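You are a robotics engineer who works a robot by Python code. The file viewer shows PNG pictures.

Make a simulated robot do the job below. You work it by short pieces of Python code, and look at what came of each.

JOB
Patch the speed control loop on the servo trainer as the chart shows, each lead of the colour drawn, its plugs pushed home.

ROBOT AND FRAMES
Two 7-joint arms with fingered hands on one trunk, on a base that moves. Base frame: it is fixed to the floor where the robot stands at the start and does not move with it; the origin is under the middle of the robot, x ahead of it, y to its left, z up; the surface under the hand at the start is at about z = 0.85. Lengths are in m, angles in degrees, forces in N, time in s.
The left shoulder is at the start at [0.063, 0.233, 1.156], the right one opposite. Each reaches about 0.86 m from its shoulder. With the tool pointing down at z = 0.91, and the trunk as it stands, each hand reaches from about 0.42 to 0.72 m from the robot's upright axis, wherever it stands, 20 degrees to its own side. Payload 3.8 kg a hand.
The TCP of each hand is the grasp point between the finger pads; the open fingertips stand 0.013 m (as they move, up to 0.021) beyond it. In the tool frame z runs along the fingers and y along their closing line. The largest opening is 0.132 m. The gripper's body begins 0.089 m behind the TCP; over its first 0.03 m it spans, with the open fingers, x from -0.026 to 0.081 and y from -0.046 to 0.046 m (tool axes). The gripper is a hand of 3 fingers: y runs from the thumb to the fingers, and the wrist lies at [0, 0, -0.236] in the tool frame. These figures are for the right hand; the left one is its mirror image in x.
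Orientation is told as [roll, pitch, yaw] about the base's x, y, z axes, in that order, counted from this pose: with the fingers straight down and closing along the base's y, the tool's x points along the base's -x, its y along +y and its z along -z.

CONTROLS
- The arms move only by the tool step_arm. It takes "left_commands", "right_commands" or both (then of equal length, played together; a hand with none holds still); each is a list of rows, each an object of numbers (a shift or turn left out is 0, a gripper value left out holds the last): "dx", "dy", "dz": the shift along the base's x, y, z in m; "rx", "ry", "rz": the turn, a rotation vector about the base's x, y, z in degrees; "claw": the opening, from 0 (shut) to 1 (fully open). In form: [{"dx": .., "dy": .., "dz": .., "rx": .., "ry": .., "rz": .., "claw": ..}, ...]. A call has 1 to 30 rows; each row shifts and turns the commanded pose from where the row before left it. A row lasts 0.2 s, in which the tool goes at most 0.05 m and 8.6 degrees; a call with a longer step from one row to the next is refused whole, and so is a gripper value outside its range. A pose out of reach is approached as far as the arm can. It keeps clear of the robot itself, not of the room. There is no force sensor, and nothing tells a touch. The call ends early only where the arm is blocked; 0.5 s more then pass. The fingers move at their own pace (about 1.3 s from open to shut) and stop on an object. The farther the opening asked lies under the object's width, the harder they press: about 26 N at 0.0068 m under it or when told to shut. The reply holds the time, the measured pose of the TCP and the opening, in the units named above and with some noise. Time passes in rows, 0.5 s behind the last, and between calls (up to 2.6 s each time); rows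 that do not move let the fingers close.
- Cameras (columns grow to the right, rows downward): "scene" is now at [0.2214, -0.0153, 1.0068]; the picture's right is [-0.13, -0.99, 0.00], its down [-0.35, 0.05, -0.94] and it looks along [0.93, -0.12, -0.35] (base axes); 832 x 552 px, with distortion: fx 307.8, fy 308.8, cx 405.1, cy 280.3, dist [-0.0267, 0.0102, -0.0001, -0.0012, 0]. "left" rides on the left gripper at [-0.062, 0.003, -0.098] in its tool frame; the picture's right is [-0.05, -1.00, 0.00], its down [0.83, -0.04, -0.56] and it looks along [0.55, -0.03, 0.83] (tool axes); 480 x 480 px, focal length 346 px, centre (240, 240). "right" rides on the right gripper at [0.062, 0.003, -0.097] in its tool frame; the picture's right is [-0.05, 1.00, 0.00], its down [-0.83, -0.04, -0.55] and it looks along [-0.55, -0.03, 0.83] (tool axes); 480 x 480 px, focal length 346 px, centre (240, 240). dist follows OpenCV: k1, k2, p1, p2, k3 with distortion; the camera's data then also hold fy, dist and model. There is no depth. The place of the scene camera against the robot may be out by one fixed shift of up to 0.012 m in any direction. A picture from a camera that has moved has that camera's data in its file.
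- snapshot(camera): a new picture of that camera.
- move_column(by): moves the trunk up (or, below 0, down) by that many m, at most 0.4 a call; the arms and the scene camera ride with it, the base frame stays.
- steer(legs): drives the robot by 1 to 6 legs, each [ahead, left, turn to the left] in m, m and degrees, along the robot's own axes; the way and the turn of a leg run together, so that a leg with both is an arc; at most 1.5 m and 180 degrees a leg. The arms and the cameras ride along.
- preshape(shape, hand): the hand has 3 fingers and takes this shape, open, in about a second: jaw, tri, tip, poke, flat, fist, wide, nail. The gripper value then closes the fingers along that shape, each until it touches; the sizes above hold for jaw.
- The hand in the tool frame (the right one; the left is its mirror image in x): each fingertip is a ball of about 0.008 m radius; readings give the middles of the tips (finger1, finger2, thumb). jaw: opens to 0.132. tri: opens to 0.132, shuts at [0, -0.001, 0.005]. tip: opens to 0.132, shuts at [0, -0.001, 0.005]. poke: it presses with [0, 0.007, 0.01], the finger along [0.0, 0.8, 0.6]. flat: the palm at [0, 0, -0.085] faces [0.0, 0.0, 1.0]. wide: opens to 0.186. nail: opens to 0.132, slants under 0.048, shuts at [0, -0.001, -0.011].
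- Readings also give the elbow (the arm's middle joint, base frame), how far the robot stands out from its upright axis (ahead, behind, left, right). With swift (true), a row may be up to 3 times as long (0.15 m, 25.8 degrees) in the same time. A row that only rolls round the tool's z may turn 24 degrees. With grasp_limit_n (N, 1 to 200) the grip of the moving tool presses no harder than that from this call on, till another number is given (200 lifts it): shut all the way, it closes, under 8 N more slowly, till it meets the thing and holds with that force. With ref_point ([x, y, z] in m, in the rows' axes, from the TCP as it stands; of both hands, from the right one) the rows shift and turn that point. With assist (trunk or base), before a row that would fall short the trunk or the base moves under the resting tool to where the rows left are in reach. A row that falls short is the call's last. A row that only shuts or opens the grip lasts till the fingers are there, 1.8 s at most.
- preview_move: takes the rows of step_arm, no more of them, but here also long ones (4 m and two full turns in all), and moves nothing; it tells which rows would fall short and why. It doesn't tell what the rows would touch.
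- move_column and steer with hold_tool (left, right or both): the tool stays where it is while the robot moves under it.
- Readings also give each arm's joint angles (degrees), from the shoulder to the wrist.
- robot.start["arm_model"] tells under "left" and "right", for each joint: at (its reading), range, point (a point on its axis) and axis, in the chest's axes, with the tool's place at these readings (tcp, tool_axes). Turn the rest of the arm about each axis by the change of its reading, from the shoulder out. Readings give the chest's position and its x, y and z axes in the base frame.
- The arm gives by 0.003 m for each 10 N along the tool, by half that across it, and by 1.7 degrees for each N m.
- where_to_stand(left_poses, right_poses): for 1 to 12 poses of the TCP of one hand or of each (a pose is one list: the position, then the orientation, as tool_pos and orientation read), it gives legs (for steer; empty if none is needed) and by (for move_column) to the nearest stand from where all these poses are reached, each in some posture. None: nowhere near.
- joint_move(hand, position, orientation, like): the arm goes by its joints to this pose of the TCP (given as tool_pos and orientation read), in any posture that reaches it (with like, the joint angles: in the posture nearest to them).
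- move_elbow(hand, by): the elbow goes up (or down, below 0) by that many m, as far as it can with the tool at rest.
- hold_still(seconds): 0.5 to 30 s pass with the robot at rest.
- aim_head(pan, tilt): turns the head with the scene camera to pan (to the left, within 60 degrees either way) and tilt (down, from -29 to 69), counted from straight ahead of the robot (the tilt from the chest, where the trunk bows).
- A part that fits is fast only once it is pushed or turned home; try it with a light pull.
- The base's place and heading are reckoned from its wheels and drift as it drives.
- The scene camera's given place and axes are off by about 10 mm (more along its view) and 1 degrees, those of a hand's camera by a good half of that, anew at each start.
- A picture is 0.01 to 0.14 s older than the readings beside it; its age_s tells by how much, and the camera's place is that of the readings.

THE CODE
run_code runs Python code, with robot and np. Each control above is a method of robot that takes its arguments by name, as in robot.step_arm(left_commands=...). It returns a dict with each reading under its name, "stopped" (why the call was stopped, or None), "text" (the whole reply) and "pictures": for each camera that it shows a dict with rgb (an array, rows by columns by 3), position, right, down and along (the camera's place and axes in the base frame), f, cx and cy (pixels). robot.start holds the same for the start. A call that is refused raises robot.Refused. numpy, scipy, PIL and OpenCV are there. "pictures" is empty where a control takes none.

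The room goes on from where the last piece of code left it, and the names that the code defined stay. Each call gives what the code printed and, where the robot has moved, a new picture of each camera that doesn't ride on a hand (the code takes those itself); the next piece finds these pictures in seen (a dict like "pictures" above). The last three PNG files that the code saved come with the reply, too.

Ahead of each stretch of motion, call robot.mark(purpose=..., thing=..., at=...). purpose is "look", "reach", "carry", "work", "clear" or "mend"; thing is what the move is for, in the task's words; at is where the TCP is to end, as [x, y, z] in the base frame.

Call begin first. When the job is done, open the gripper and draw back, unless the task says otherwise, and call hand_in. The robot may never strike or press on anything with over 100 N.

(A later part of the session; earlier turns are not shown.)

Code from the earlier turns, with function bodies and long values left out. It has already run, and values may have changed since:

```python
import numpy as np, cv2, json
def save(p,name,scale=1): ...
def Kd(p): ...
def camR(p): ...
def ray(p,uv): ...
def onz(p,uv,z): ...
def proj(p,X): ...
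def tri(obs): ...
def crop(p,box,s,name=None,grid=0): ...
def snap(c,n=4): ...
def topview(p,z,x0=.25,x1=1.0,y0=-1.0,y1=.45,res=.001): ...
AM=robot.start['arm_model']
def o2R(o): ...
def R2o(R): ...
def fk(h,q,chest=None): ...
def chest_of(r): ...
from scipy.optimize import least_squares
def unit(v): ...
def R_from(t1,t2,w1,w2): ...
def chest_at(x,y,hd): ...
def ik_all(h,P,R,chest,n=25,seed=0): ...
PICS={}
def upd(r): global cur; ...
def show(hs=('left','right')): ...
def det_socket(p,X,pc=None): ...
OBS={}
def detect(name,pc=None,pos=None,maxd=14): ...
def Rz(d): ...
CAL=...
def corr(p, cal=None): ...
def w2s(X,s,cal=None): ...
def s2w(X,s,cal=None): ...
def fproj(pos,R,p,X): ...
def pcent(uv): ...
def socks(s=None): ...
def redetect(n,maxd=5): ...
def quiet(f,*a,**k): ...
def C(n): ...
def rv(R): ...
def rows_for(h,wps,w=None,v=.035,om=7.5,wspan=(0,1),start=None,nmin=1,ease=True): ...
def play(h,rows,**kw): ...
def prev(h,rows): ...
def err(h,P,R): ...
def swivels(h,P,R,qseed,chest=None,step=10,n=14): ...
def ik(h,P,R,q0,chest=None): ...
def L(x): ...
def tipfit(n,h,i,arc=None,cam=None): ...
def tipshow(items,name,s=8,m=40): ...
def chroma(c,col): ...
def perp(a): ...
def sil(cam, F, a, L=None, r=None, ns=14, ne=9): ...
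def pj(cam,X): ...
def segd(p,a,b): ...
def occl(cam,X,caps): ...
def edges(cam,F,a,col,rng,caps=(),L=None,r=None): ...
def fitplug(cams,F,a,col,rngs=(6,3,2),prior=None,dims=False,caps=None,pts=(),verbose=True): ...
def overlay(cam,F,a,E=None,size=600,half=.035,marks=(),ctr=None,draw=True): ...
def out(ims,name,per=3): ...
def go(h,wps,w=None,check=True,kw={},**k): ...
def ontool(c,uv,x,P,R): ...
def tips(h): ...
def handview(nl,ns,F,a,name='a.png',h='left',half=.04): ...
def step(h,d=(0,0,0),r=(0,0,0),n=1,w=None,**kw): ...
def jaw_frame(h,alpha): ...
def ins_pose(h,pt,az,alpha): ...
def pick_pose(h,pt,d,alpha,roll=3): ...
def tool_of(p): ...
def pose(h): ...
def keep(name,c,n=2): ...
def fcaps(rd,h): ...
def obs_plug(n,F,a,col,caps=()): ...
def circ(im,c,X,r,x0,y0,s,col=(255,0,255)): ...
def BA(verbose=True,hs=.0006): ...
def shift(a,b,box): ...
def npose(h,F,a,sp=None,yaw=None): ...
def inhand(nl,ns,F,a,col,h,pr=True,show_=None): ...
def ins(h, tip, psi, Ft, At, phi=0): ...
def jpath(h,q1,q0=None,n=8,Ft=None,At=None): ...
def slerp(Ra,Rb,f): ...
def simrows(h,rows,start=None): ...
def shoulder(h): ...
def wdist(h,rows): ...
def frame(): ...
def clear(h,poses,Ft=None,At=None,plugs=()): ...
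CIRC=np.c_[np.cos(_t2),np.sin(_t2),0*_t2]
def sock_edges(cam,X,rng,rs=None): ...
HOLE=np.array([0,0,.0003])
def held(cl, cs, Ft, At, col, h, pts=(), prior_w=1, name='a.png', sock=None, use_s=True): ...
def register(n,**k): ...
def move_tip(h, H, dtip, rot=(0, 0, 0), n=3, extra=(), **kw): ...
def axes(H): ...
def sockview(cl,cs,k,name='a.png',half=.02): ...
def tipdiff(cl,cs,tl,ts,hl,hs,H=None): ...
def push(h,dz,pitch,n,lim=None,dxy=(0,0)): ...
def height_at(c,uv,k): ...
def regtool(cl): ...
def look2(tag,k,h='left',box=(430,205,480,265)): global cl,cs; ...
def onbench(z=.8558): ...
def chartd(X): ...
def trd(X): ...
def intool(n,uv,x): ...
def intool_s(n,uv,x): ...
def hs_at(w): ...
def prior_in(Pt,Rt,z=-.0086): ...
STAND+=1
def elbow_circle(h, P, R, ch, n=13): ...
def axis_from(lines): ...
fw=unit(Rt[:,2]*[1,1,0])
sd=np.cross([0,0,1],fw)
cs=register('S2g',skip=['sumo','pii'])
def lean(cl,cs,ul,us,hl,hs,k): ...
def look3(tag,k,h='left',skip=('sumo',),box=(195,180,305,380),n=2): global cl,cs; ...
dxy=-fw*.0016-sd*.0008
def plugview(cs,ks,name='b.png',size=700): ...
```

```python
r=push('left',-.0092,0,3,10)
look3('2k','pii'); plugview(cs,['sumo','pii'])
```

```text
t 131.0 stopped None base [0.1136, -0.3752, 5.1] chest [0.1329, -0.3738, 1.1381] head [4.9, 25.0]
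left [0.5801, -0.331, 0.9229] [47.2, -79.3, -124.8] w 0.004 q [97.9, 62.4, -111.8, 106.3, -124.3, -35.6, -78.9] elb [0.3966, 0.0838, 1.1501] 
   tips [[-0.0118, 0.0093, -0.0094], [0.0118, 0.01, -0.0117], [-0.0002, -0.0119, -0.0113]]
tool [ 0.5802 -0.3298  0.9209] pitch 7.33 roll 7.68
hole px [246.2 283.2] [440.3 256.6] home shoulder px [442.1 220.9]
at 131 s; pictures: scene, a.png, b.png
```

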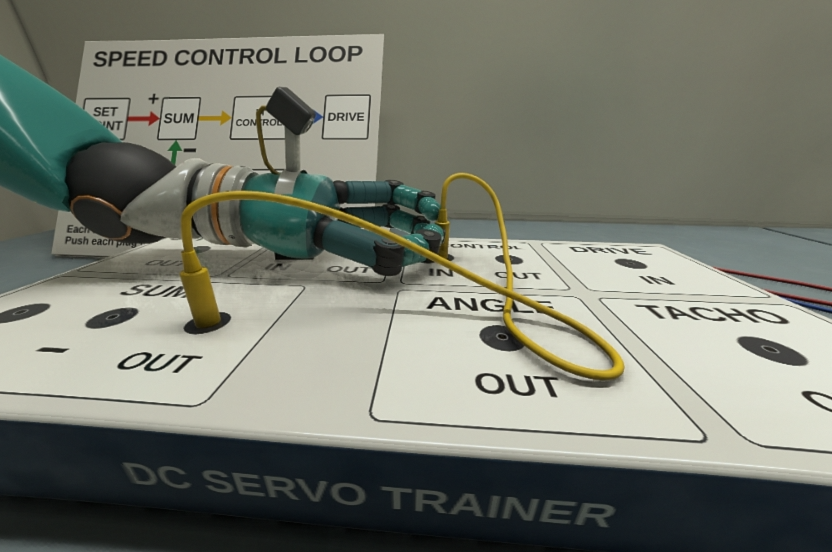

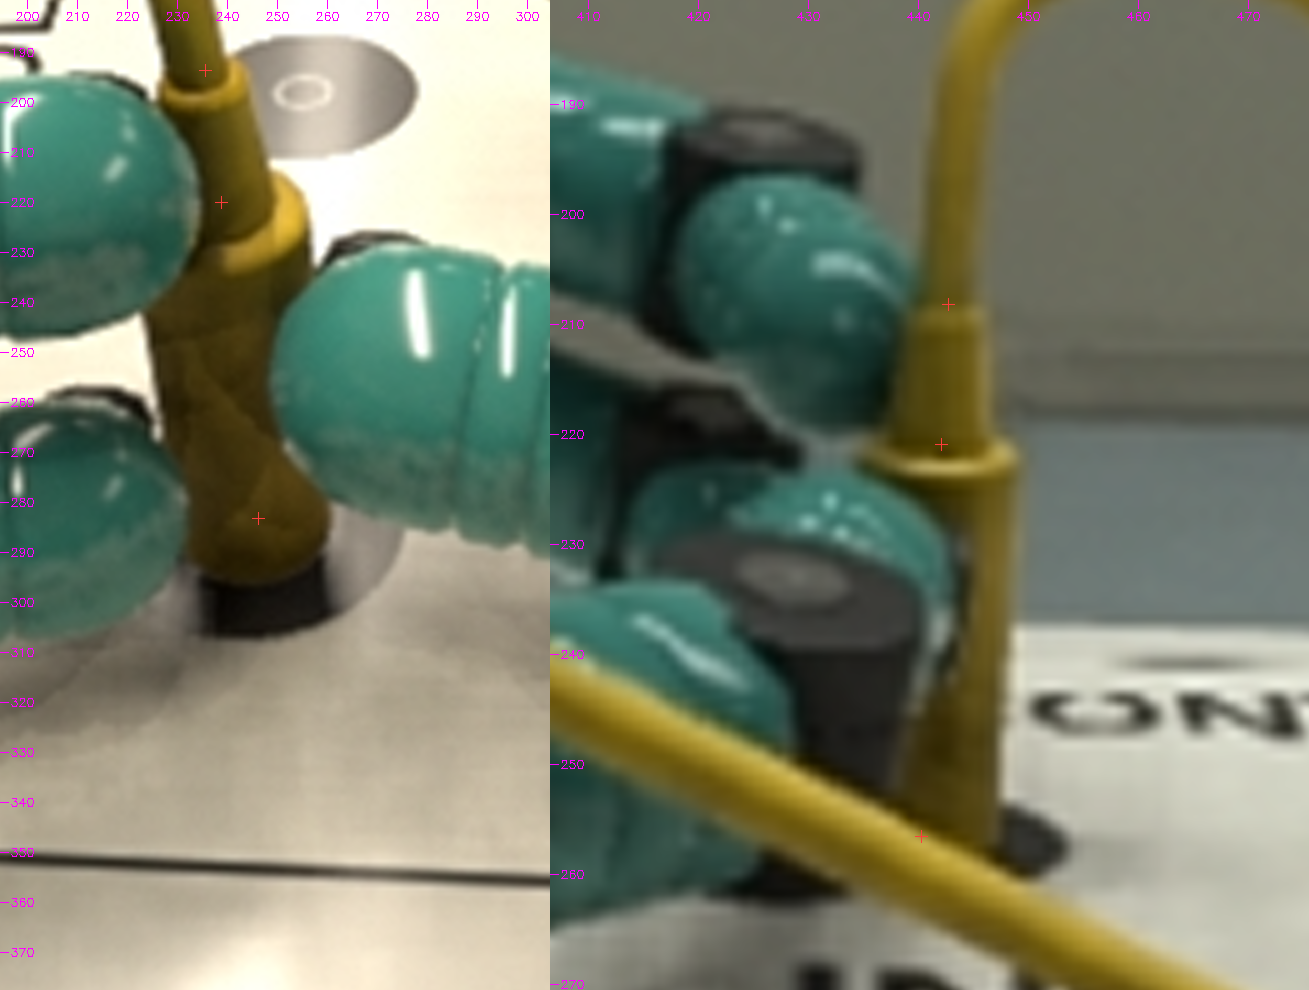

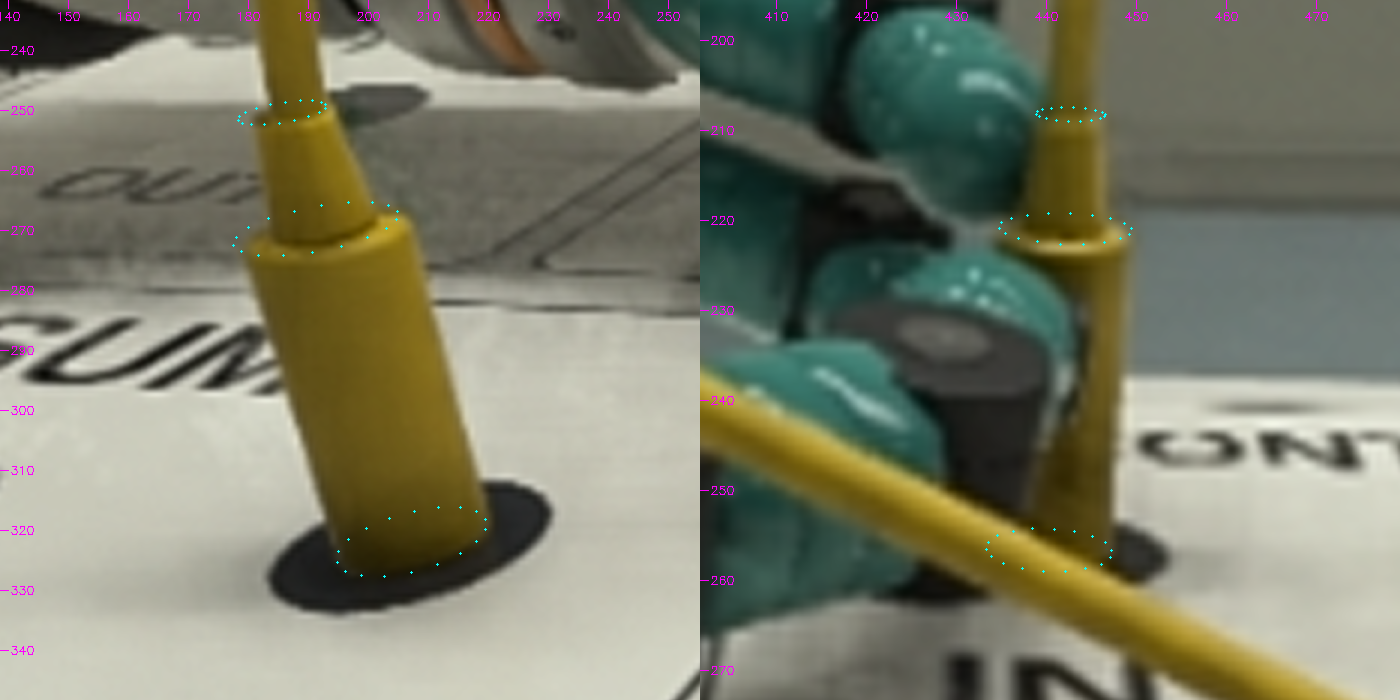

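```python
P0,R0_=pose('left'); print(cur['trunk travel left (down, up)'],cur['chest position'],cur['stands out'])
Pg,Rg=npose('left',np.array([.73,-.27,.8555]),np.array([-.1,1,0])); Pg[2]=.93
print(Pg,R2o(Rg),shoulder('left'))
for x in(.70,.73,.755):
    print(x,robot.where_to_stand(left_poses=[L(np.array([x,-.3,.845]))+L(R2o(Rg))])['text'])
    print('   R',robot.where_to_stand(right_poses=[L(np.array([x,-.3,.845]))+[0,0,100]])['text'])
print([n for n in PICS])
```

```text
[-0.434, 0.048] [0.1329, -0.3738, 1.1381] [0.528, 0.28, 0.509, 0.604]
[ 0.7329 -0.2939  0.93  ] [  0.       0.     -90.2894] [ 0.1568 -0.1347  1.1465]
0.7 legs: [[0.075, -0.075, 0.0]]
by: 0.0
   R legs: [[0.075, 0.15, 0.0]]
by: 0.0
0.73 legs: [[0.075, -0.15, 0.0]]
by: 0.0
   R legs: [[0.075, 0.0, 0.0], [0.0, 0.0, 15.0]]
by: 0.0
0.755 legs: [[0.075, 0.0, 0.0], [0.0, 0.0, -15.0]]
by: 0.0
   R legs: [[0.075, 0.075, 0.0], [0.0, 0.0, 15.0]]
by: 0.0
['S0', 'S1', 'R0', 'L0', 'S2', 'R1', 'L1', 'L2', 'S3', 'S4', 'L3', 'L4', 'S5', 'L5', 'S6', 'L6', 'S7', 'L7', 'S8', 'L8', 'S9', 'L9', 'S10', 'L10', 'S11', 'L11', 'S12', 'L12', 'S13', 'L13', 'S14', 'L14', 'S15', 'L15', 'S16', 'L16', 'S17', 'L17', 'S18', 'L19', 'S19', 'L20', 'S20', 'L21', 'S21', 'L22', 'S22', 'L23', 'S23', 'Ly2', 'Sy2', 'Ly3', 'Sy3', 'Ly4', 'Sy4', 'Ly5', 'Ly6', 'Ly7', 'Ly8', 'Ly9', 'Sy9', 'Ly10', 'Ly11', 'Ly12', 'Sy12', 'Ly13', 'Sy13', 'S2a', 'L2a', 'L2b', 'S2b', 'L2c', 'S2c', 'L2d', 'S2d', 'L2e', 'S2e', 'L2f', 'S2f', 'L2g', 'S2g', 'L2h', 'S2h', 'L2i', 'S2i', 'L2j', 'S2j', 'L2k', 'S2k']
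at 131 s; pictures: scene
```

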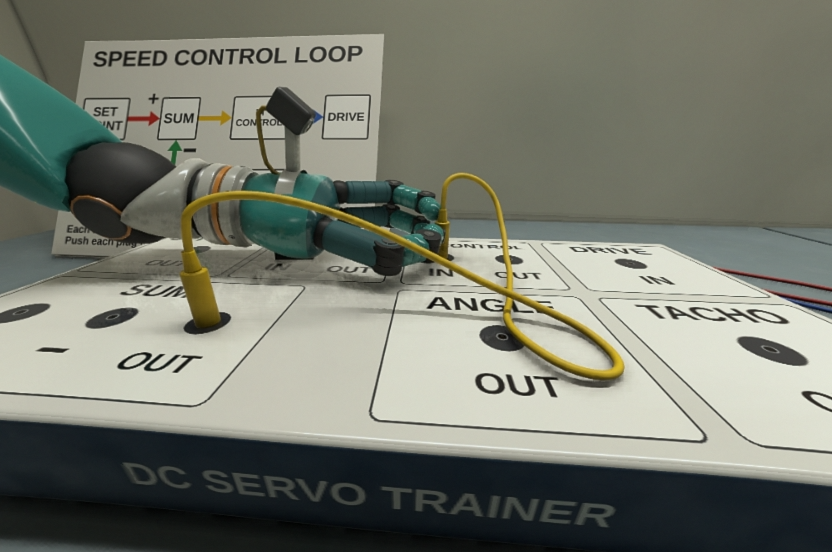

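```python
robot.mark(purpose='clear',thing='second plug of the yellow lead',at=[0.575,-0.30,0.93])
r=play('left',[dict(claw=.022/.132)],grasp_limit_n=200); show(['left'])
P0,R0_=pose('left'); fw=unit(R0_[:,2]*[1,1,0])
Rv=o2R([0,0,-76]); Pv=np.array([.625,-.17,.995])
wps=[(P0-fw*.026+[0,0,.006],R0_),(P0-fw*.05+[0.005,0,.05],slerp(R0_,Rv,.12)),(np.array([.595,-.215,1.0]),slerp(R0_,Rv,.55)),(Pv,Rv)]
rows=rows_for('left',wps,v=.03,om=7.5); prev('left',rows); print(clear('left',simrows('left',rows),None,None,['sumo','pii'])); print(wdist('left',rows))
```

```text
t 132.2 stopped None base [0.1136, -0.3752, 5.1] chest [0.1328, -0.3737, 1.1383] head [4.9, 25.0]
left [0.5814, -0.3303, 0.9217] [47.9, -79.3, -125.3] w 0.0212 q [97.9, 62.4, -111.8, 106.3, -124.4, -35.7, -78.8] elb [0.3966, 0.0838, 1.1501] 
   tips [[-0.0119, 0.0191, -0.0115], [0.0121, 0.0189, -0.0105], [-0.0011, -0.0212, -0.0118]]
14 rows: left hand would fall short: row 7, 8, 9, 10, 11, 12, 13, 14 (row 7: joint 3, 5 at its end (1 is at the shoulder); short by 0.007 m and 3.0 degrees; another posture of the arm reaches the last pose; with assist the robot looks for a place from which the rows are in reach)
left fingertips at the last pose, as now bent (base frame): [[0.645, -0.179, 1.004], [0.639, -0.156, 1.005], [0.603, -0.177, 1.005]]
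[[ 11  32  59  71  80  87  92  95  97  99 100 100 100 100]
 [ 59  79 107 118 127 135 140 143 145 146 147 147 147 146]
 [ 73  73  84  88  90  89  87  84  80  76  70  63  56  52]
 [ 12  32  50  64  71  80  89  97 105 112 119 125 130 132]]
[0.42 0.4  0.39 0.38 0.38 0.39 0.4  0.41 0.42 0.43 0.44 0.46 0.47 0.48]
at 132 s; pictures: scene
```

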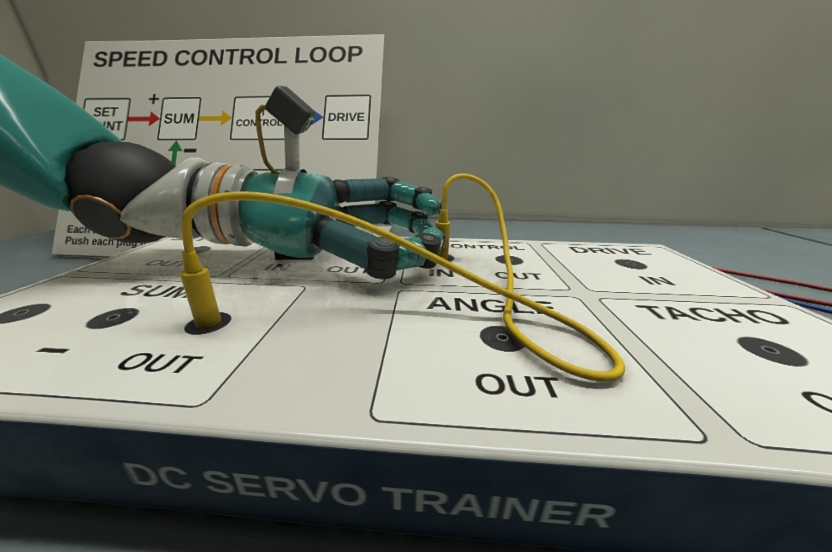

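```python
ch=chest_of(cur); q0=np.array(cur['left_joint angles']); pk,rk,_=fk('left',q0,ch); off=P0-pk
def jwps(h,qa,qb,ts,ch,off=0): 
    return [(fk(h,qa+(qb-qa)*t,ch)[0]+off,fk(h,qa+(qb-qa)*t,ch)[1]) for t in ts]
Pa,Ra=P0-fw*.05+[0.003,0,.055],R0_
qa=ik('left',Pa-off,Ra,q0,ch); print(qa.round())
for Pv,yaw in ((np.array([.625,-.17,.99]),-76),(np.array([.625,-.20,.99]),-76)):
    Rv=o2R([0,0,yaw]); qb=ik('left',Pv-off,Rv,[95,58,-60,95,-100,100,-110],ch); print(qb.round(),fk('left',qb,ch)[2][3])
    wps=[(P0-fw*.026+[0,0,.006],R0_),(Pa,Ra)]+jwps('left',qa,qb,[.15,.3,.5,.75],ch,off)+[(Pv,Rv)]
    print(np.array([p for p,_ in wps]).round(3))
    rows=rows_for('left',wps,v=.03,om=7.5); prev('left',rows); print(clear('left',simrows('left',rows),None,None,['sumo','pii']))
```

```text
[ 107.   73. -117.  112. -131.  -39.  -69.]
[  97.   54.  -56.   92.  -89.  103. -112.] [0.4275 0.0427 1.1555]
[[ 0.576 -0.304  0.93 ]
 [ 0.574 -0.28   0.979]
 [ 0.647 -0.283  0.962]
 [ 0.701 -0.271  0.954]
 [ 0.733 -0.243  0.949]
 [ 0.705 -0.206  0.955]
 [ 0.625 -0.17   0.99 ]]
19 rows: every row is in reach
left fingertips at the last pose, as now bent (base frame): [[0.645, -0.179, 1.0], [0.639, -0.156, 1.0], [0.603, -0.177, 1.001]]
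[[ 11  30  56  62  57  51  45  42  42  47  52  56  59  61  62  66  79  90  95]
 [ 59  77 104 110 105  98  93  89  86  84  83  86  90  95 101 112 126 137 141]
 [ 73  72  82  79  58  38  21   5  -4 -11 -12 -12 -12 -12  -8   8  26  43  50]
 [ 12  32  47  49  35  36  43  57  71  87  98 103 106 108 113 121 132 131 129]]
[  98.   50.  -57.   91.  -90.  104. -109.] [0.4396 0.0228 1.1549]
[[ 0.576 -0.304  0.93 ]
 [ 0.574 -0.28   0.979]
 [ 0.646 -0.287  0.962]
 [ 0.7   -0.281  0.953]
 [ 0.732 -0.26   0.949]
 [ 0.704 -0.231  0.955]
 [ 0.625 -0.2    0.99 ]]
19 rows: every row is in reach
left fingertips at the last pose, as now bent (base frame): [[0.645, -0.209, 1.0], [0.639, -0.186, 1.0], [0.603, -0.207, 1.001]]
[[ 11  29  55  62  57  51  45  42  42  47  51  55  58  60  61  66  79  90  95]
 [ 59  77 103 110 105  99  93  89  86  84  84  86  90  95 102 113 126 137 141]
 [ 73  72  82  80  60  41  25  12   8   1  -3  -8 -12 -10  -4  10  29  45  53]
 [ 12  32  47  48  33  32  39  50  63  77  87  89  89  89  91  97 106 114 117]]
at 132 s; pictures: scene
```

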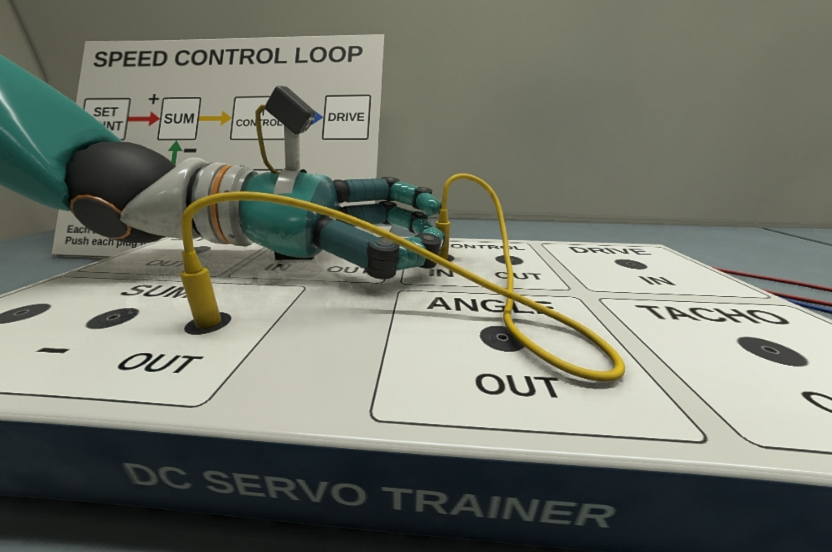

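```python
HN=hs_at(.022)
def hand_pts(h,P,R,Ft=None,At=None,H=None):
    H=(HN if H is None else H).copy()
    if h=='right': H[:,0]*=-1
    if Ft is not None: H=np.vstack([H,np.r_[Ft+At*.012,.003],np.r_[Ft,.006]])
    return P+H[:,:3]@R.T,H[:,3]
def obst(X,r,caps=()):
    o,ex,ey=FR; u,v=(X-o)@ex,(X-o)@ey; z=X[:,2]
    def box(d): return np.linalg.norm(np.maximum(d,0),axis=1)+np.minimum(d.max(1),0)
    dt=box(np.c_[np.abs(u-.05)-.123,np.abs(v+.205)-.25,z-(o[2]-.0008)])-r
    db=box(np.c_[-.125-u,z-.85])-r
    dc=box(np.c_[-((u-.202)*.866-(z-.85)*.5),np.abs(v-.085)-.20,z-1.115,u-.37])-r
    dp=np.full(len(X),1.)
    for A_,B_,rr in caps:
        t=np.clip((X-A_)@(B_-A_)/((B_-A_)@(B_-A_)+1e-12),0,1); dp=np.minimum(dp,np.linalg.norm(X-A_-t[:,None]*(B_-A_),axis=1)-r-rr)
    return np.array([dt,db,dc,dp])
def plugcaps(ks,top=.975): return [(socks()[k],np.r_[socks()[k][:2],top],.008) for k in ks]
def arm_pts(pts): 
    X=np.array([pts[3]+(pts[5]-pts[3])*t for t in(0,.25,.5,.75)]); return X,np.array([.055,.05,.047,.042])
def optpath(h,qa,qb,ch,n=8,caps=(),mg=(.035,.05,.035,.025),Ft=None,At=None,wq=.25,init=None,off=0,freeb=True,extra=None):
    global FR; FR=frame(); rg=np.array(AM[h]['range']); qa,qb=np.array(qa,float),np.array(qb,float); mg=np.array(mg)[:,None]
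    Q0=np.linspace(qa,qb,n+1) if init is None else init; pa,ra,_=fk(h,qa,ch); pb,rb,_=fk(h,qb,ch); cache={}
    def ev(q):
        k=q.tobytes()
        if k not in cache:
            p,r,pts=fk(h,q,ch); X,rr=hand_pts(h,p+off,r,Ft,At); A_,ar=arm_pts(pts)
            pen=np.maximum(0,mg-obst(np.vstack([X,A_]),np.r_[rr,ar],caps)).max(1)*600
            lim=np.maximum(0,18-np.minimum(q-rg[:,0],rg[:,1]-q))*.4
            cache[k]=(p,r,np.r_[pen,lim,extra(p+off,r,pts) if extra else []])
        return cache[k]
    def f(x):
        Q=np.vstack([qa,x.reshape(-1,7)]); E=[ev(q) for q in Q]; o=[]
        for i in range(n): o+=[(E[i+1][0]-E[i][0])/.03,(E[i+1][1]-E[i][1]).ravel()/.185,(Q[i+1]-Q[i])/10*wq,E[i+1][2]*(i<n-1)]
        o+=[(E[-1][0]-pb)*3000,(E[-1][1]-rb).ravel()*500,(Q[-1]-qb)*(.03 if freeb else 3)]
        return np.concatenate(o)
    s=least_squares(f,Q0[1:].ravel(),max_nfev=60,x_scale=10); Q=np.vstack([qa,s.x.reshape(-1,7)])
    wps=[(fk(h,q,ch)[0]+off,fk(h,q,ch)[1]) for q in Q[1:]]; wps[-1]=(pb+off,rb)
    for q,(p,r_) in zip(Q[1:],wps): print(q.round(),p.round(3),'elb',fk(h,q,ch)[2][3].round(2))
    return wps,Q
def clr(h,rows,caps=(),Ft=None,At=None,start=None,H=None):
    global FR; FR=frame(); o=[obst(*hand_pts(h,P,R,Ft,At,H),caps).min(1) for P,R in simrows(h,rows,start)]; print('clear trainer/bench/chart/plugs\n',(np.array(o).T*1e3).round().astype(int))
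import time; t0=time.time()
Pv=np.array([.68,-.305,.96]); Rv=o2R([0,0,-84]); qb=ik('left',Pv-off,Rv,[95,45,-60,75,-100,100,-110],ch)
caps=plugcaps(['sumo','pii'])+[(np.array([.58,-.33,.975]),np.array([.58,-.38,.96]),.008)]
w2,Q=optpath('left',qa,qb,ch,caps=caps,off=off); print(time.time()-t0)
wps=[(P0-fw*.026+[0,0,.006],R0_),(Pa,Ra)]+w2
rows=rows_for('left',wps,v=.03,om=7.5); prev('left',rows); clr('left',rows,caps)
```

```text
[ 106.   70. -111.  108. -127.  -23.  -74.] [ 0.633 -0.288  0.964] elb [0.38 0.1  1.19]
[ 105.   64. -103.  105. -121.   -5.  -80.] [ 0.683 -0.309  0.954] elb [0.4  0.08 1.19]
[ 105.   57.  -95.  101. -115.   13.  -87.] [ 0.716 -0.33   0.947] elb [0.42 0.05 1.18]
[ 104.   51.  -88.   95. -111.   31.  -94.] [ 0.734 -0.342  0.937] elb [0.44 0.02 1.17]
[ 103.   44.  -81.   89. -106.   49. -101.] [ 0.736 -0.344  0.931] elb [ 0.46 -0.01  1.16]
[ 103.   39.  -73.   82. -101.   67. -109.] [ 0.726 -0.337  0.935] elb [ 0.47 -0.04  1.15]
[ 103.   34.  -66.   75.  -98.   85. -115.] [ 0.706 -0.323  0.946] elb [ 0.47 -0.07  1.15]
[ 103.   29.  -60.   67.  -97.  101. -121.] [ 0.68  -0.305  0.96 ] elb [ 0.48 -0.09  1.14]
1.7177906036376953
18 rows: every row is in reach
left fingertips at the last pose, as now bent (base frame): [[0.699, -0.317, 0.97], [0.696, -0.293, 0.97], [0.657, -0.309, 0.971]]
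clear trainer/bench/chart/plugs
 [[ 10  29  57  58  49  42  37  36  35  35  36  38  44  47  50  57  65  69]
 [ 57  77 105 105  97  90  85  80  76  70  67  67  72  79  90 100 109 112]
 [ 75  74  83  75  55  41  42  55  62  71  82  92  99 102  97  92  86  84]
 [ 15  32  42  36  27  26  25  30  44  57  57  60  61  54  44  38  35  35]]
at 132 s; pictures: scene
```

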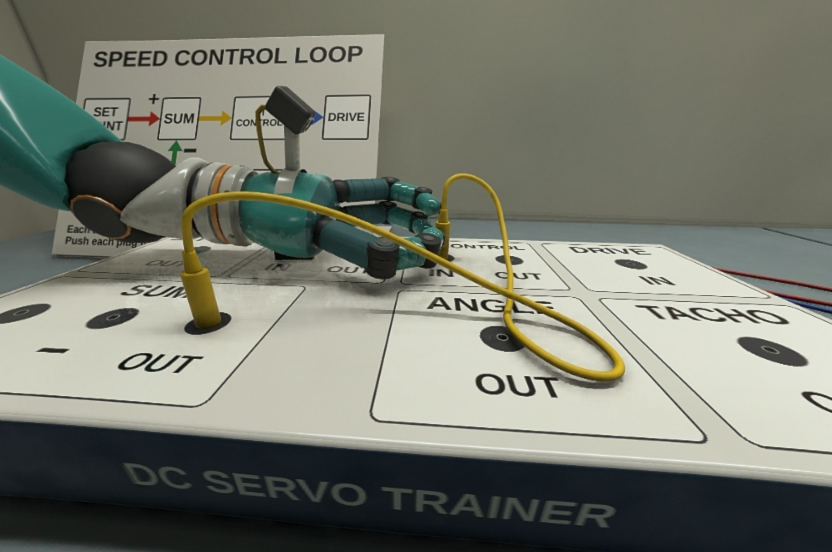

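```python
Pv=np.array([.706,-.315,.955]); Rv=o2R([0,0,-84]); qb=ik('left',Pv-off,Rv,[100,28,-60,62,-100,100,-120],ch)
w2,Q=optpath('left',qa,qb,ch,caps=caps,off=off,wq=.18)
wps=[(P0-fw*.026+[0,0,.006],R0_),(Pa,Ra)]+w2
rows=rows_for('left',wps,v=.03,om=7.5); clr('left',rows,caps,H=hs_at(.063))
robot.mark(purpose='reach',thing='first plug of the green lead',at=[0.73,-0.30,0.86])
r=go('left',wps,w=.064,v=.03,om=7.5,wspan=(.5,1))
keep('Lg1','left',2); keep('Sg1','scene',2); save(PICS['Lg1'],'a.png',2)
```

```text
[ 106.   69. -111.  107. -127.  -23.  -75.] [ 0.641 -0.29   0.963] elb [0.38 0.1  1.19]
[ 106.   62. -103.  103. -121.   -5.  -81.] [ 0.692 -0.318  0.954] elb [0.41 0.07 1.19]
[ 105.   54.  -95.   97. -116.   13.  -89.] [ 0.733 -0.339  0.945] elb [0.43 0.03 1.18]
[ 104.   47.  -88.   90. -111.   31.  -97.] [ 0.753 -0.352  0.929] elb [ 0.45 -0.    1.16]
[ 103.   40.  -81.   83. -106.   49. -105.] [ 0.758 -0.355  0.924] elb [ 0.47 -0.04  1.15]
[ 103.   34.  -73.   74. -103.   67. -113.] [ 0.751 -0.349  0.928] elb [ 0.47 -0.07  1.14]
[ 104.   28.  -66.   64. -100.   84. -121.] [ 0.732 -0.334  0.94 ] elb [ 0.48 -0.1   1.14]
[ 105.   24.  -60.   55. -100.  100. -127.] [ 0.706 -0.315  0.955] elb [ 0.48 -0.12  1.14]
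clear trainer/bench/chart/plugs
 [[  8  26  53  55  46  38  31  25  23  25  25  28  32  35  39  43  51  60  65]
 [ 55  74 101 102  94  86  79  73  67  60  50  48  49  56  66  80  92 103 107]
 [ 66  64  73  67  48  34  37  52  55  64  76  89 100 107 111 112 105  99  95]
 [ 29  42  36  39  25  14  11  16  35  55  65  69  75  74  68  57  48  43  40]]
t 136.4 stopped None base [0.1136, -0.3752, 5.1] chest [0.1331, -0.3739, 1.1391] head [4.9, 25.0]
left [0.705, -0.3178, 0.9534] [0.1, 0.1, -83.8] w 0.0619 q [122.4, 27.0, -100.5, 54.9, -62.8, 79.7, -130.4] elb [0.4738, -0.1333, 1.2298] 
   tips [[-0.0118, 0.0397, 0.0002], [0.0122, 0.0397, -0.0001], [-0.0006, -0.0399, -0.0014]]
err mm [-0.8  1.1 -1.6] deg [ 0.03 -0.05  0.1 ]
at 136 s; pictures: scene, a.png
```

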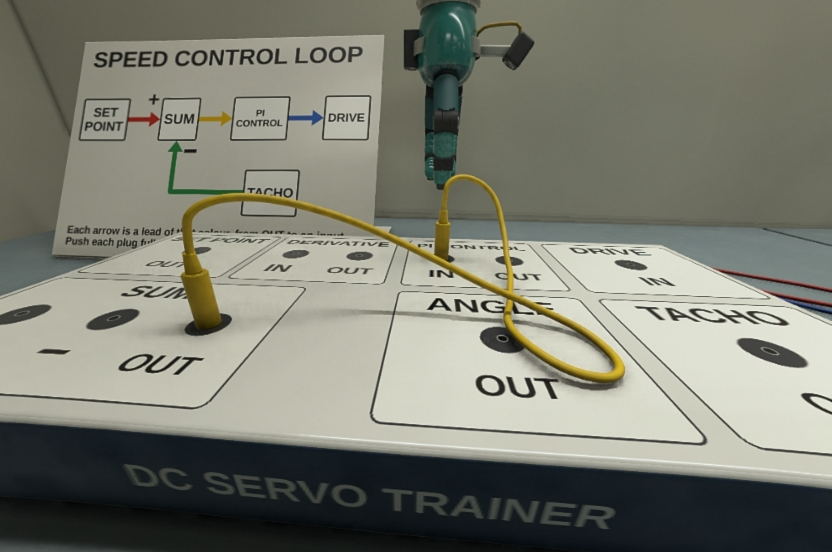

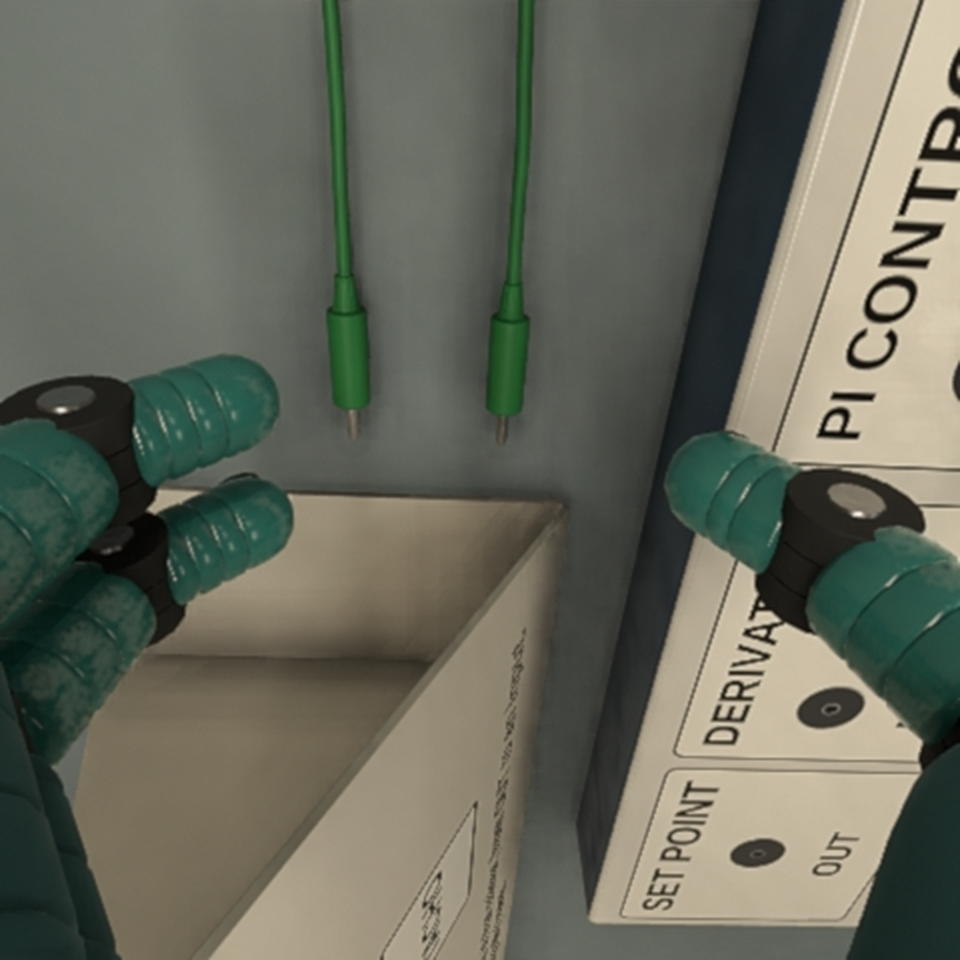

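```python
cl=register('Lg1',skip=['sumo','pii']); cs=register('Sg1',skip=['sumo','pii']); plugview(cs,['sumo','pii'])
G=[]
for uf,ub in (((176,200),(173.5,155)),((252,203),(255,159))):
    F0,B0=onz(cl,uf,.8558),onz(cl,ub,.8558); F,a,E=fitplug([cl],F0,F0-B0,'green',prior=onbench(.8555),caps=[[]]); G.append((F,unit(a*[1,1,0]),E))
out([overlay(cl,F,a,E[0],600,.03) for F,a,E in G],'a.png')
print('wall',[onz(cl,uv,.85) for uv in((379,2),(340,180),(288,410))]); print('chart foot',[onz(cl,uv,.852) for uv in((283,252),(85,245))])
print(np.linalg.norm(G[0][0]-G[1][0]))
```

```text
Lg1 reg [-0.5  -0.66 -1.28  0.28  0.23 -5.7  -0.04] {'setp': 36, 'deri': 36} rms 0.12
Sg1 reg [-0.43  0.17 -0.17  0.35 -0.21  0.05  0.03] {'sump': 27, 'summ': 36, 'angle': 25, 'tacho': 36, 'setp': 18, 'deri': 36, 'dero': 36, 'pio': 29, 'drive': 36} rms 0.11
F [ 0.7381 -0.2725  0.8554] a [-0.0936  0.9947 -0.0428] dims [0.03   0.0058] n [38] rms 0.29 sd mm [0.14 0.4  0.48] deg [1.4 2.2]
F [ 0.6905 -0.2773  0.8554] a [-0.108   0.9934 -0.04  ] dims [0.03   0.0058] n [38] rms 0.27 sd mm [0.14 0.4  0.49] deg [0.9 2.4]
wall [array([ 0.648 , -0.3903,  0.85  ]), array([ 0.6379, -0.299 ,  0.85  ]), array([ 0.6111, -0.0432,  0.85  ])]
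chart foot [array([ 0.6614, -0.2409,  0.852 ]), array([ 0.7988, -0.2263,  0.852 ])]
0.04784287070554759
at 136 s; pictures: b.png, a.png
```

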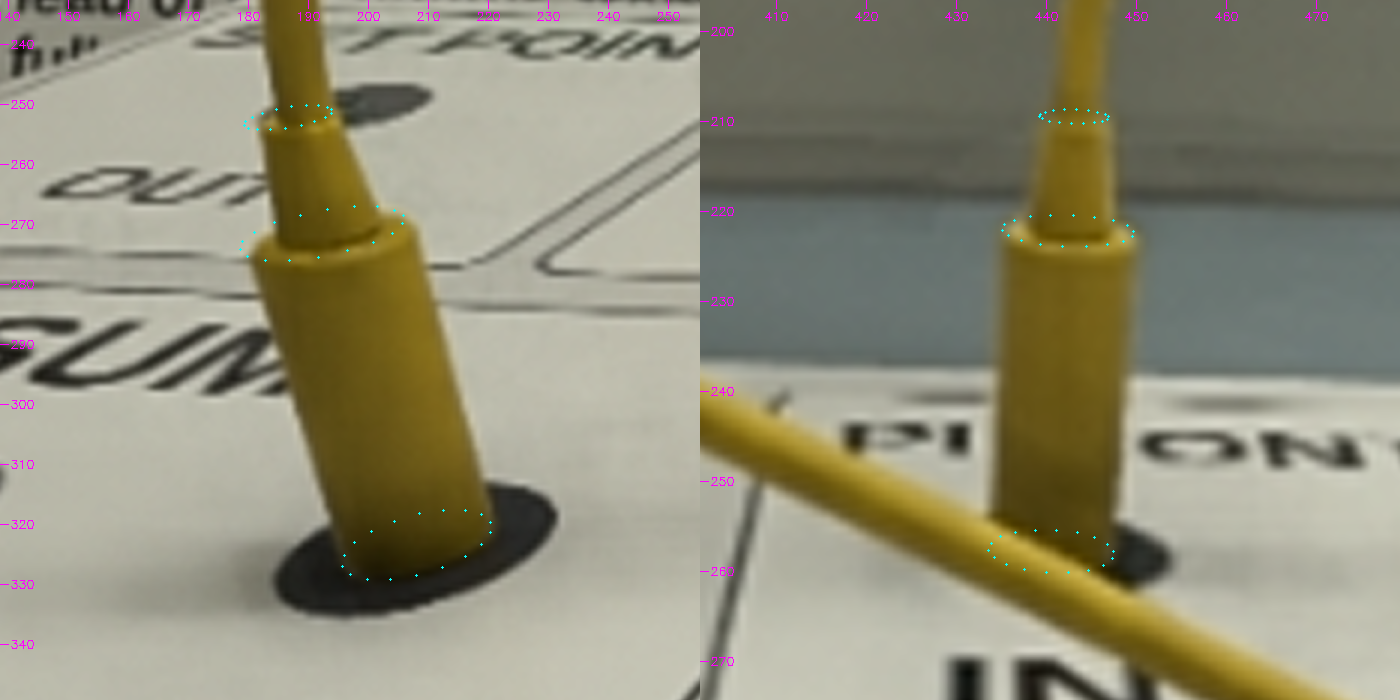

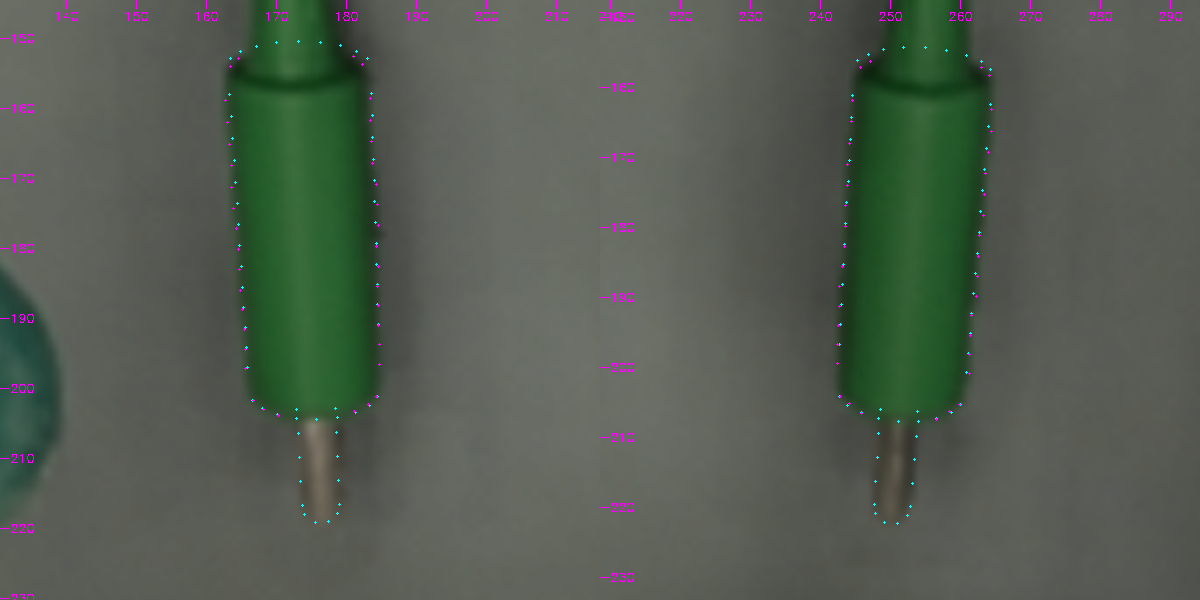

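```python
def obst(X,r,caps=()):
    o,ex,ey=FR; u,v=(X-o)@ex,(X-o)@ey; z=X[:,2]
    def box(d): return np.linalg.norm(np.maximum(d,0),axis=1)+np.minimum(d.max(1),0)
    dt=box(np.c_[np.abs(u-.05)-.123,np.abs(v+.205)-.25,z-(o[2]-.0008)])-r
    db=box(np.c_[-.125-u,z-.85])-r
    dc=box(np.c_[-((u-.202)*.866-(z-.85)*.5),np.abs(v-.05)-.211,z-1.115,u-.37])-r
    dp=np.full(len(X),1.)
    for A_,B_,rr in caps:
        t=np.clip((X-A_)@(B_-A_)/((B_-A_)@(B_-A_)+1e-12),0,1); dp=np.minimum(dp,np.linalg.norm(X-A_-t[:,None]*(B_-A_),axis=1)-r-rr)
    return np.array([dt,db,dc,dp])
FR=frame(); print('last swing, chart',min(obst(*hand_pts('left',P,R,H=hs_at(.04)))[2].min() for P,R in wps))
out([crop(PICS[n],(330,20,400,250),4) for n in ('S2d','Sg1')],'b.png')
r=upd(robot.steer(legs=[[0,0,-10]],hold_tool='left')); show(['left'])
STAND+=1; keep('Lg2','left',2); keep('Sg2','scene',2); save(PICS['Lg2'],'a.png',2)
```

```text
last swing, chart 0.007910378811774511
t 138.4 stopped None base [0.1167, -0.3721, -4.9] chest [0.1333, -0.3758, 1.137] head [4.9, 25.0]
left [0.704, -0.3163, 0.9528] [0.2, 0.1, -83.8] w 0.0622 q [123.6, 44.4, -104.5, 72.5, -63.6, 75.4, -121.9] elb [0.5044, -0.1031, 1.2497] 
   tips [[-0.0118, 0.0397, 0.0002], [0.0122, 0.0397, -0.0001], [-0.0006, -0.0399, -0.0014]]
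at 138 s; pictures: scene, b.png, a.png
```

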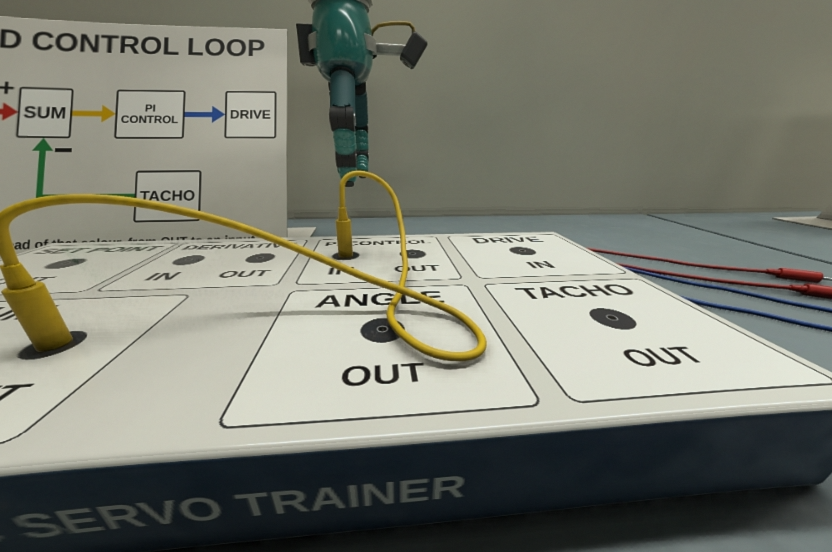

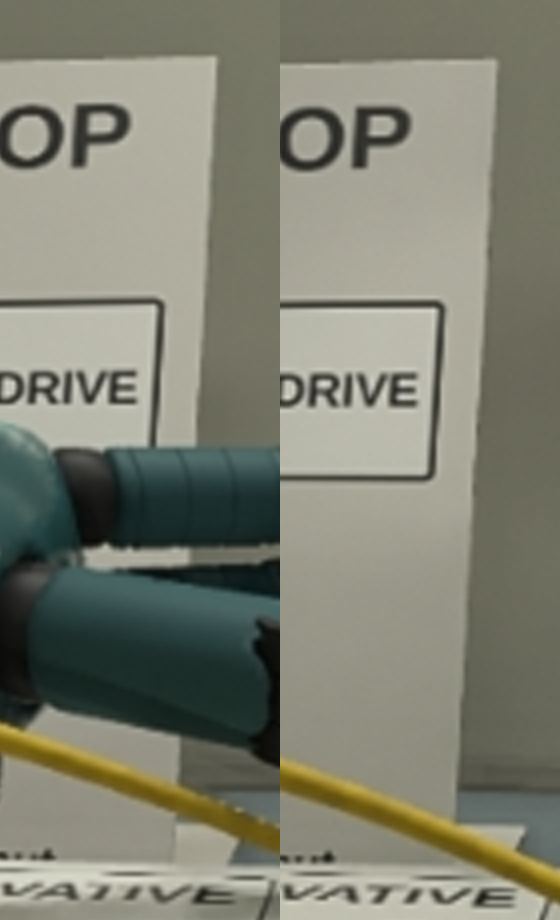

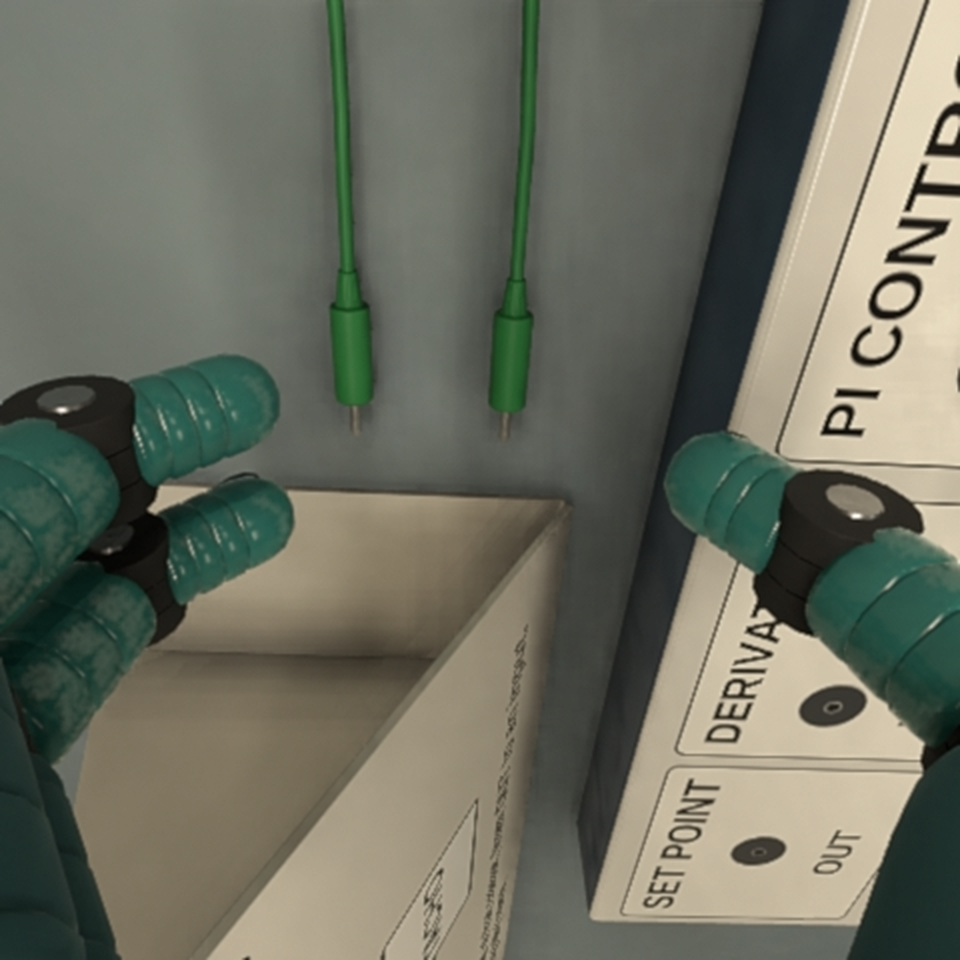

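```python
def newstand(ns,skip,nl=None,keepl=()):
    redetect(ns,10)
    for k in skip: OBS[ns].pop(k,None)
    if nl:
        redetect(nl,10)
        for k in list(OBS[nl]):
            if k not in keepl: OBS[nl].pop(k)
    BA(verbose=False); print('stands',{k:(v*1e3).round(1) for k,v in CAL['stand'].items()})
newstand('Sg2',['sumo','pii','angle','pio'],'Lg2',('setp','deri'))
cl=C('Lg2'); F,a,E=fitplug([cl],G[0][0],G[0][1],'green',prior=onbench(.8555),caps=[[]],rngs=(8,4,2)); Fg,ag=F,unit([-.1,.995,0])
P,R=npose('left',Fg,ag); Ph=P+R[:,1]*.002; Ph[2]=.874; print(Ph,R2o(R))
P0,R0_=pose('left')
r=go('left',[(np.r_[(P0[:2]+3*Ph[:2])/4,.92],slerp(R0_,R,.7)),(Ph,R)],w=.022,v=.018,wspan=(0,.8))
keep('Lg3','left',2); cl=C('Lg3'); save(PICS['Lg3'],'a.png',2)
F,a,E=fitplug([cl,C('Lg2')],Fg,ag,'green',caps=[fcaps(cur,'left'),[]],prior=lambda F,a:np.array([(F[2]-.8555)/.002,a[2]/.02]))
Pt,Rt=tool_of(PICS['Lg3']); print('plug in tool',(Rt.T@(F-Pt)*1e3).round(1),Rt.T@a,Pt)
```

```text
Sg2 tacho [612.49 318.35] d 4.5 a 1.00
Sg2 setp [ 65.14 263.23] d 3.2 a 0.96
Sg2 deri [188.23 259.73] d 2.7 a 0.94
Sg2 dero [259.81 257.68] d 2.6 a 1.00
Sg2 drive [522.19 250.59] d 2.7 a 0.95
Lg2 setp [378.79 425.1 ] d 2.2 a 0.98
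Lg2 deri [415.98 352.56] d 1.5 a 0.98
stands {0: array([0., 0., 0.]), 1: array([ 1.8, -0.9,  1. ]), 2: array([ 1.2, -2.3, -0.9]), 3: array([ 1.9, -4. , -2. ])}
F [ 0.7383 -0.2751  0.8554] a [-0.0886  0.9948 -0.0495] dims [0.03   0.0058] n [38] rms 0.33 sd mm [0.15 0.41 0.48] deg [1.5 2.4]
[ 0.7432 -0.299   0.874 ] [  0.       0.     -90.2609]
t 140.9 stopped None base [0.1167, -0.3721, -4.9] chest [0.1333, -0.3758, 1.1371] head [4.9, 25.0]
left [0.7431, -0.3013, 0.8749] [-0.1, 0.1, -90.2] w 0.021 q [113.7, 38.9, -103.9, 59.9, -66.7, 72.1, -135.8] elb [0.5171, -0.1194, 1.1918] 
   tips [[-0.013, 0.018, -0.0108], [0.0117, 0.0191, -0.0103], [0.0001, -0.0199, -0.0123]]
err mm [-0.   0.6  0.7] deg [ 0.18  0.02 -0.03]
F [ 0.7386 -0.2723  0.8543] a [-0.0924  0.9957 -0.0006] dims [0.03   0.0058] n [38, 38] rms 0.95 sd mm [0.09 0.35 0.43] deg [0.5 0.9]
plug in tool [26.  -4.7 20.5] [ 0.9952 -0.0975  0.0038] [ 0.7432 -0.2984  0.8747]
at 141 s; pictures: scene, a.png
```

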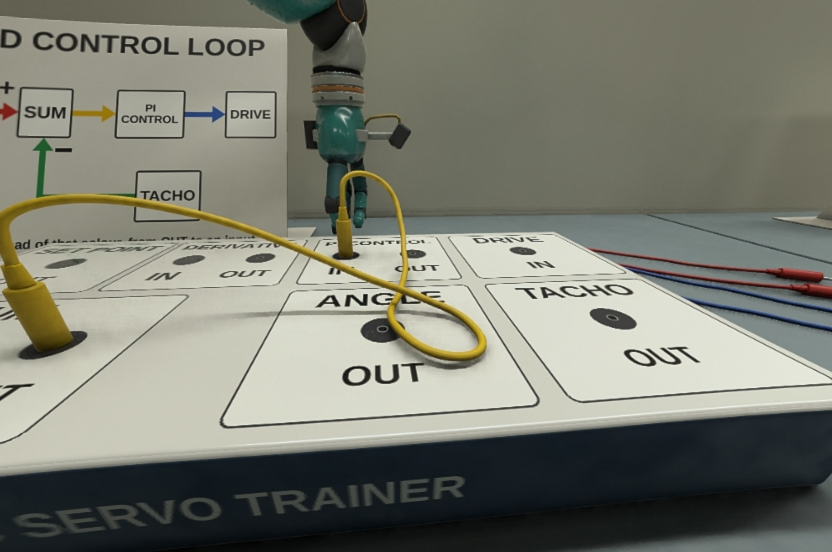

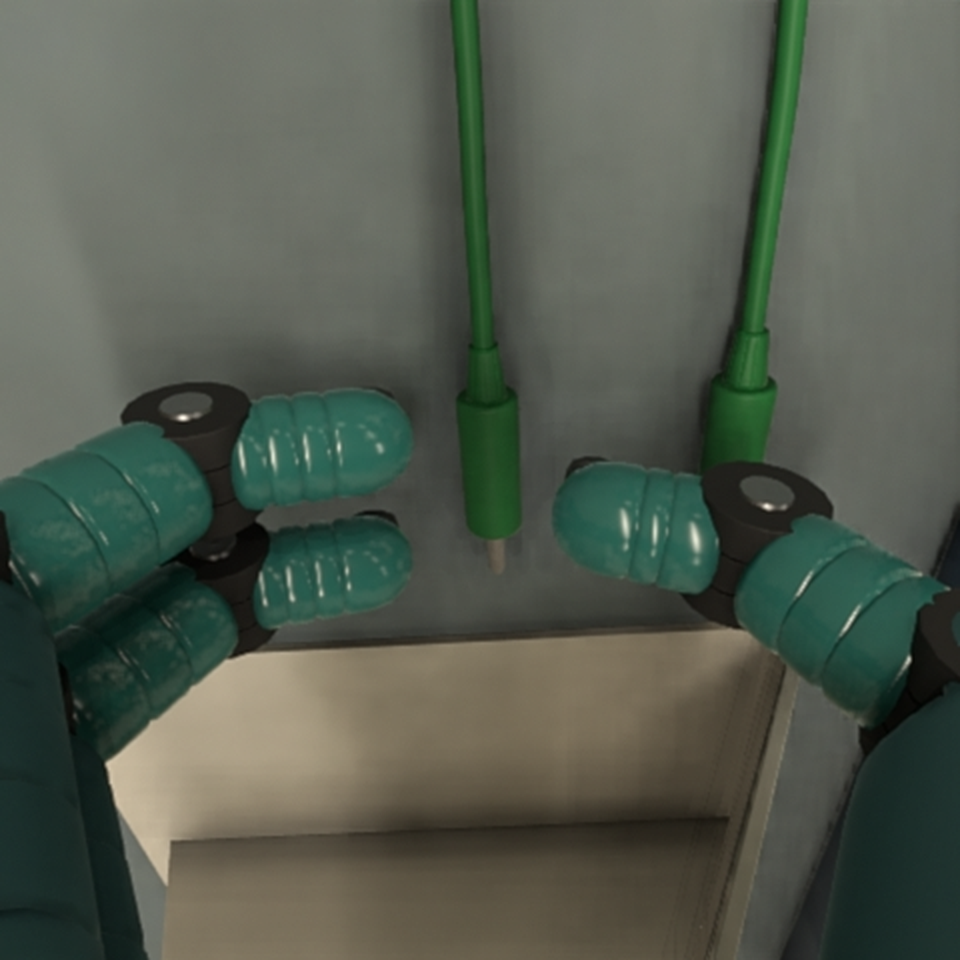

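```python
def pinfit(n,F,a,col,z=.8550,h='left',sg=.0005):
    cl=C(n); Pt,Rt=tool_of(PICS[n])
    F,a,E=fitplug([cl],F,a,col,caps=[fcaps(PICS[n]['rd'],h)],prior=lambda F,a:np.array([((F-a*.015)[2]-z)/sg,a[2]/.005]),rngs=(8,4,2))
    print('plug in tool',(Rt.T@(F-Pt)*1e3).round(1),(Rt.T@a).round(3),'tool',Pt); return F,a,E,Pt,Rt
for sg in(.0002,.005): F,a,E,Pt,Rt=pinfit('Lg3',F,a,'green',sg=sg)
F,a,E,Pt,Rt=pinfit('Lg3',F,a,'green'); out([overlay(cl,F,a,E[0],600,.03)],'a.png')
print([ (pose('left')[0]*1e3).round(1) for i in range(4)], cur['left_tool_pos'])
```

```text
F [ 0.7387 -0.2723  0.855 ] a [-0.093   0.9957 -0.0032] dims [0.03   0.0058] n [38] rms 0.31 sd mm [0.09 0.18 0.21] deg [0.3 0.3]
plug in tool [26.  -4.7 19.8] [ 0.995 -0.098  0.006] tool [ 0.7432 -0.2984  0.8747]
F [ 0.7387 -0.2724  0.8552] a [-0.0932  0.9956 -0.0036] dims [0.03   0.0058] n [38] rms 0.31 sd mm [0.09 0.43 0.6 ] deg [0.3 0.4]
plug in tool [25.9 -4.6 19.6] [ 0.995 -0.098  0.007] tool [ 0.7432 -0.2984  0.8747]
F [ 0.7387 -0.2723  0.855 ] a [-0.093   0.9957 -0.0033] dims [0.03   0.0058] n [38] rms 0.31 sd mm [0.09 0.29 0.39] deg [0.3 0.4]
plug in tool [26.  -4.7 19.8] [ 0.995 -0.098  0.007] tool [ 0.7432 -0.2984  0.8747]
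[array([ 743.2, -298.4,  874.7]), array([ 743.2, -298.4,  874.7]), array([ 743.2, -298.4,  874.7]), array([ 743.2, -298.4,  874.7])] [0.7431, -0.3013, 0.8749]
at 141 s; pictures: a.png
```

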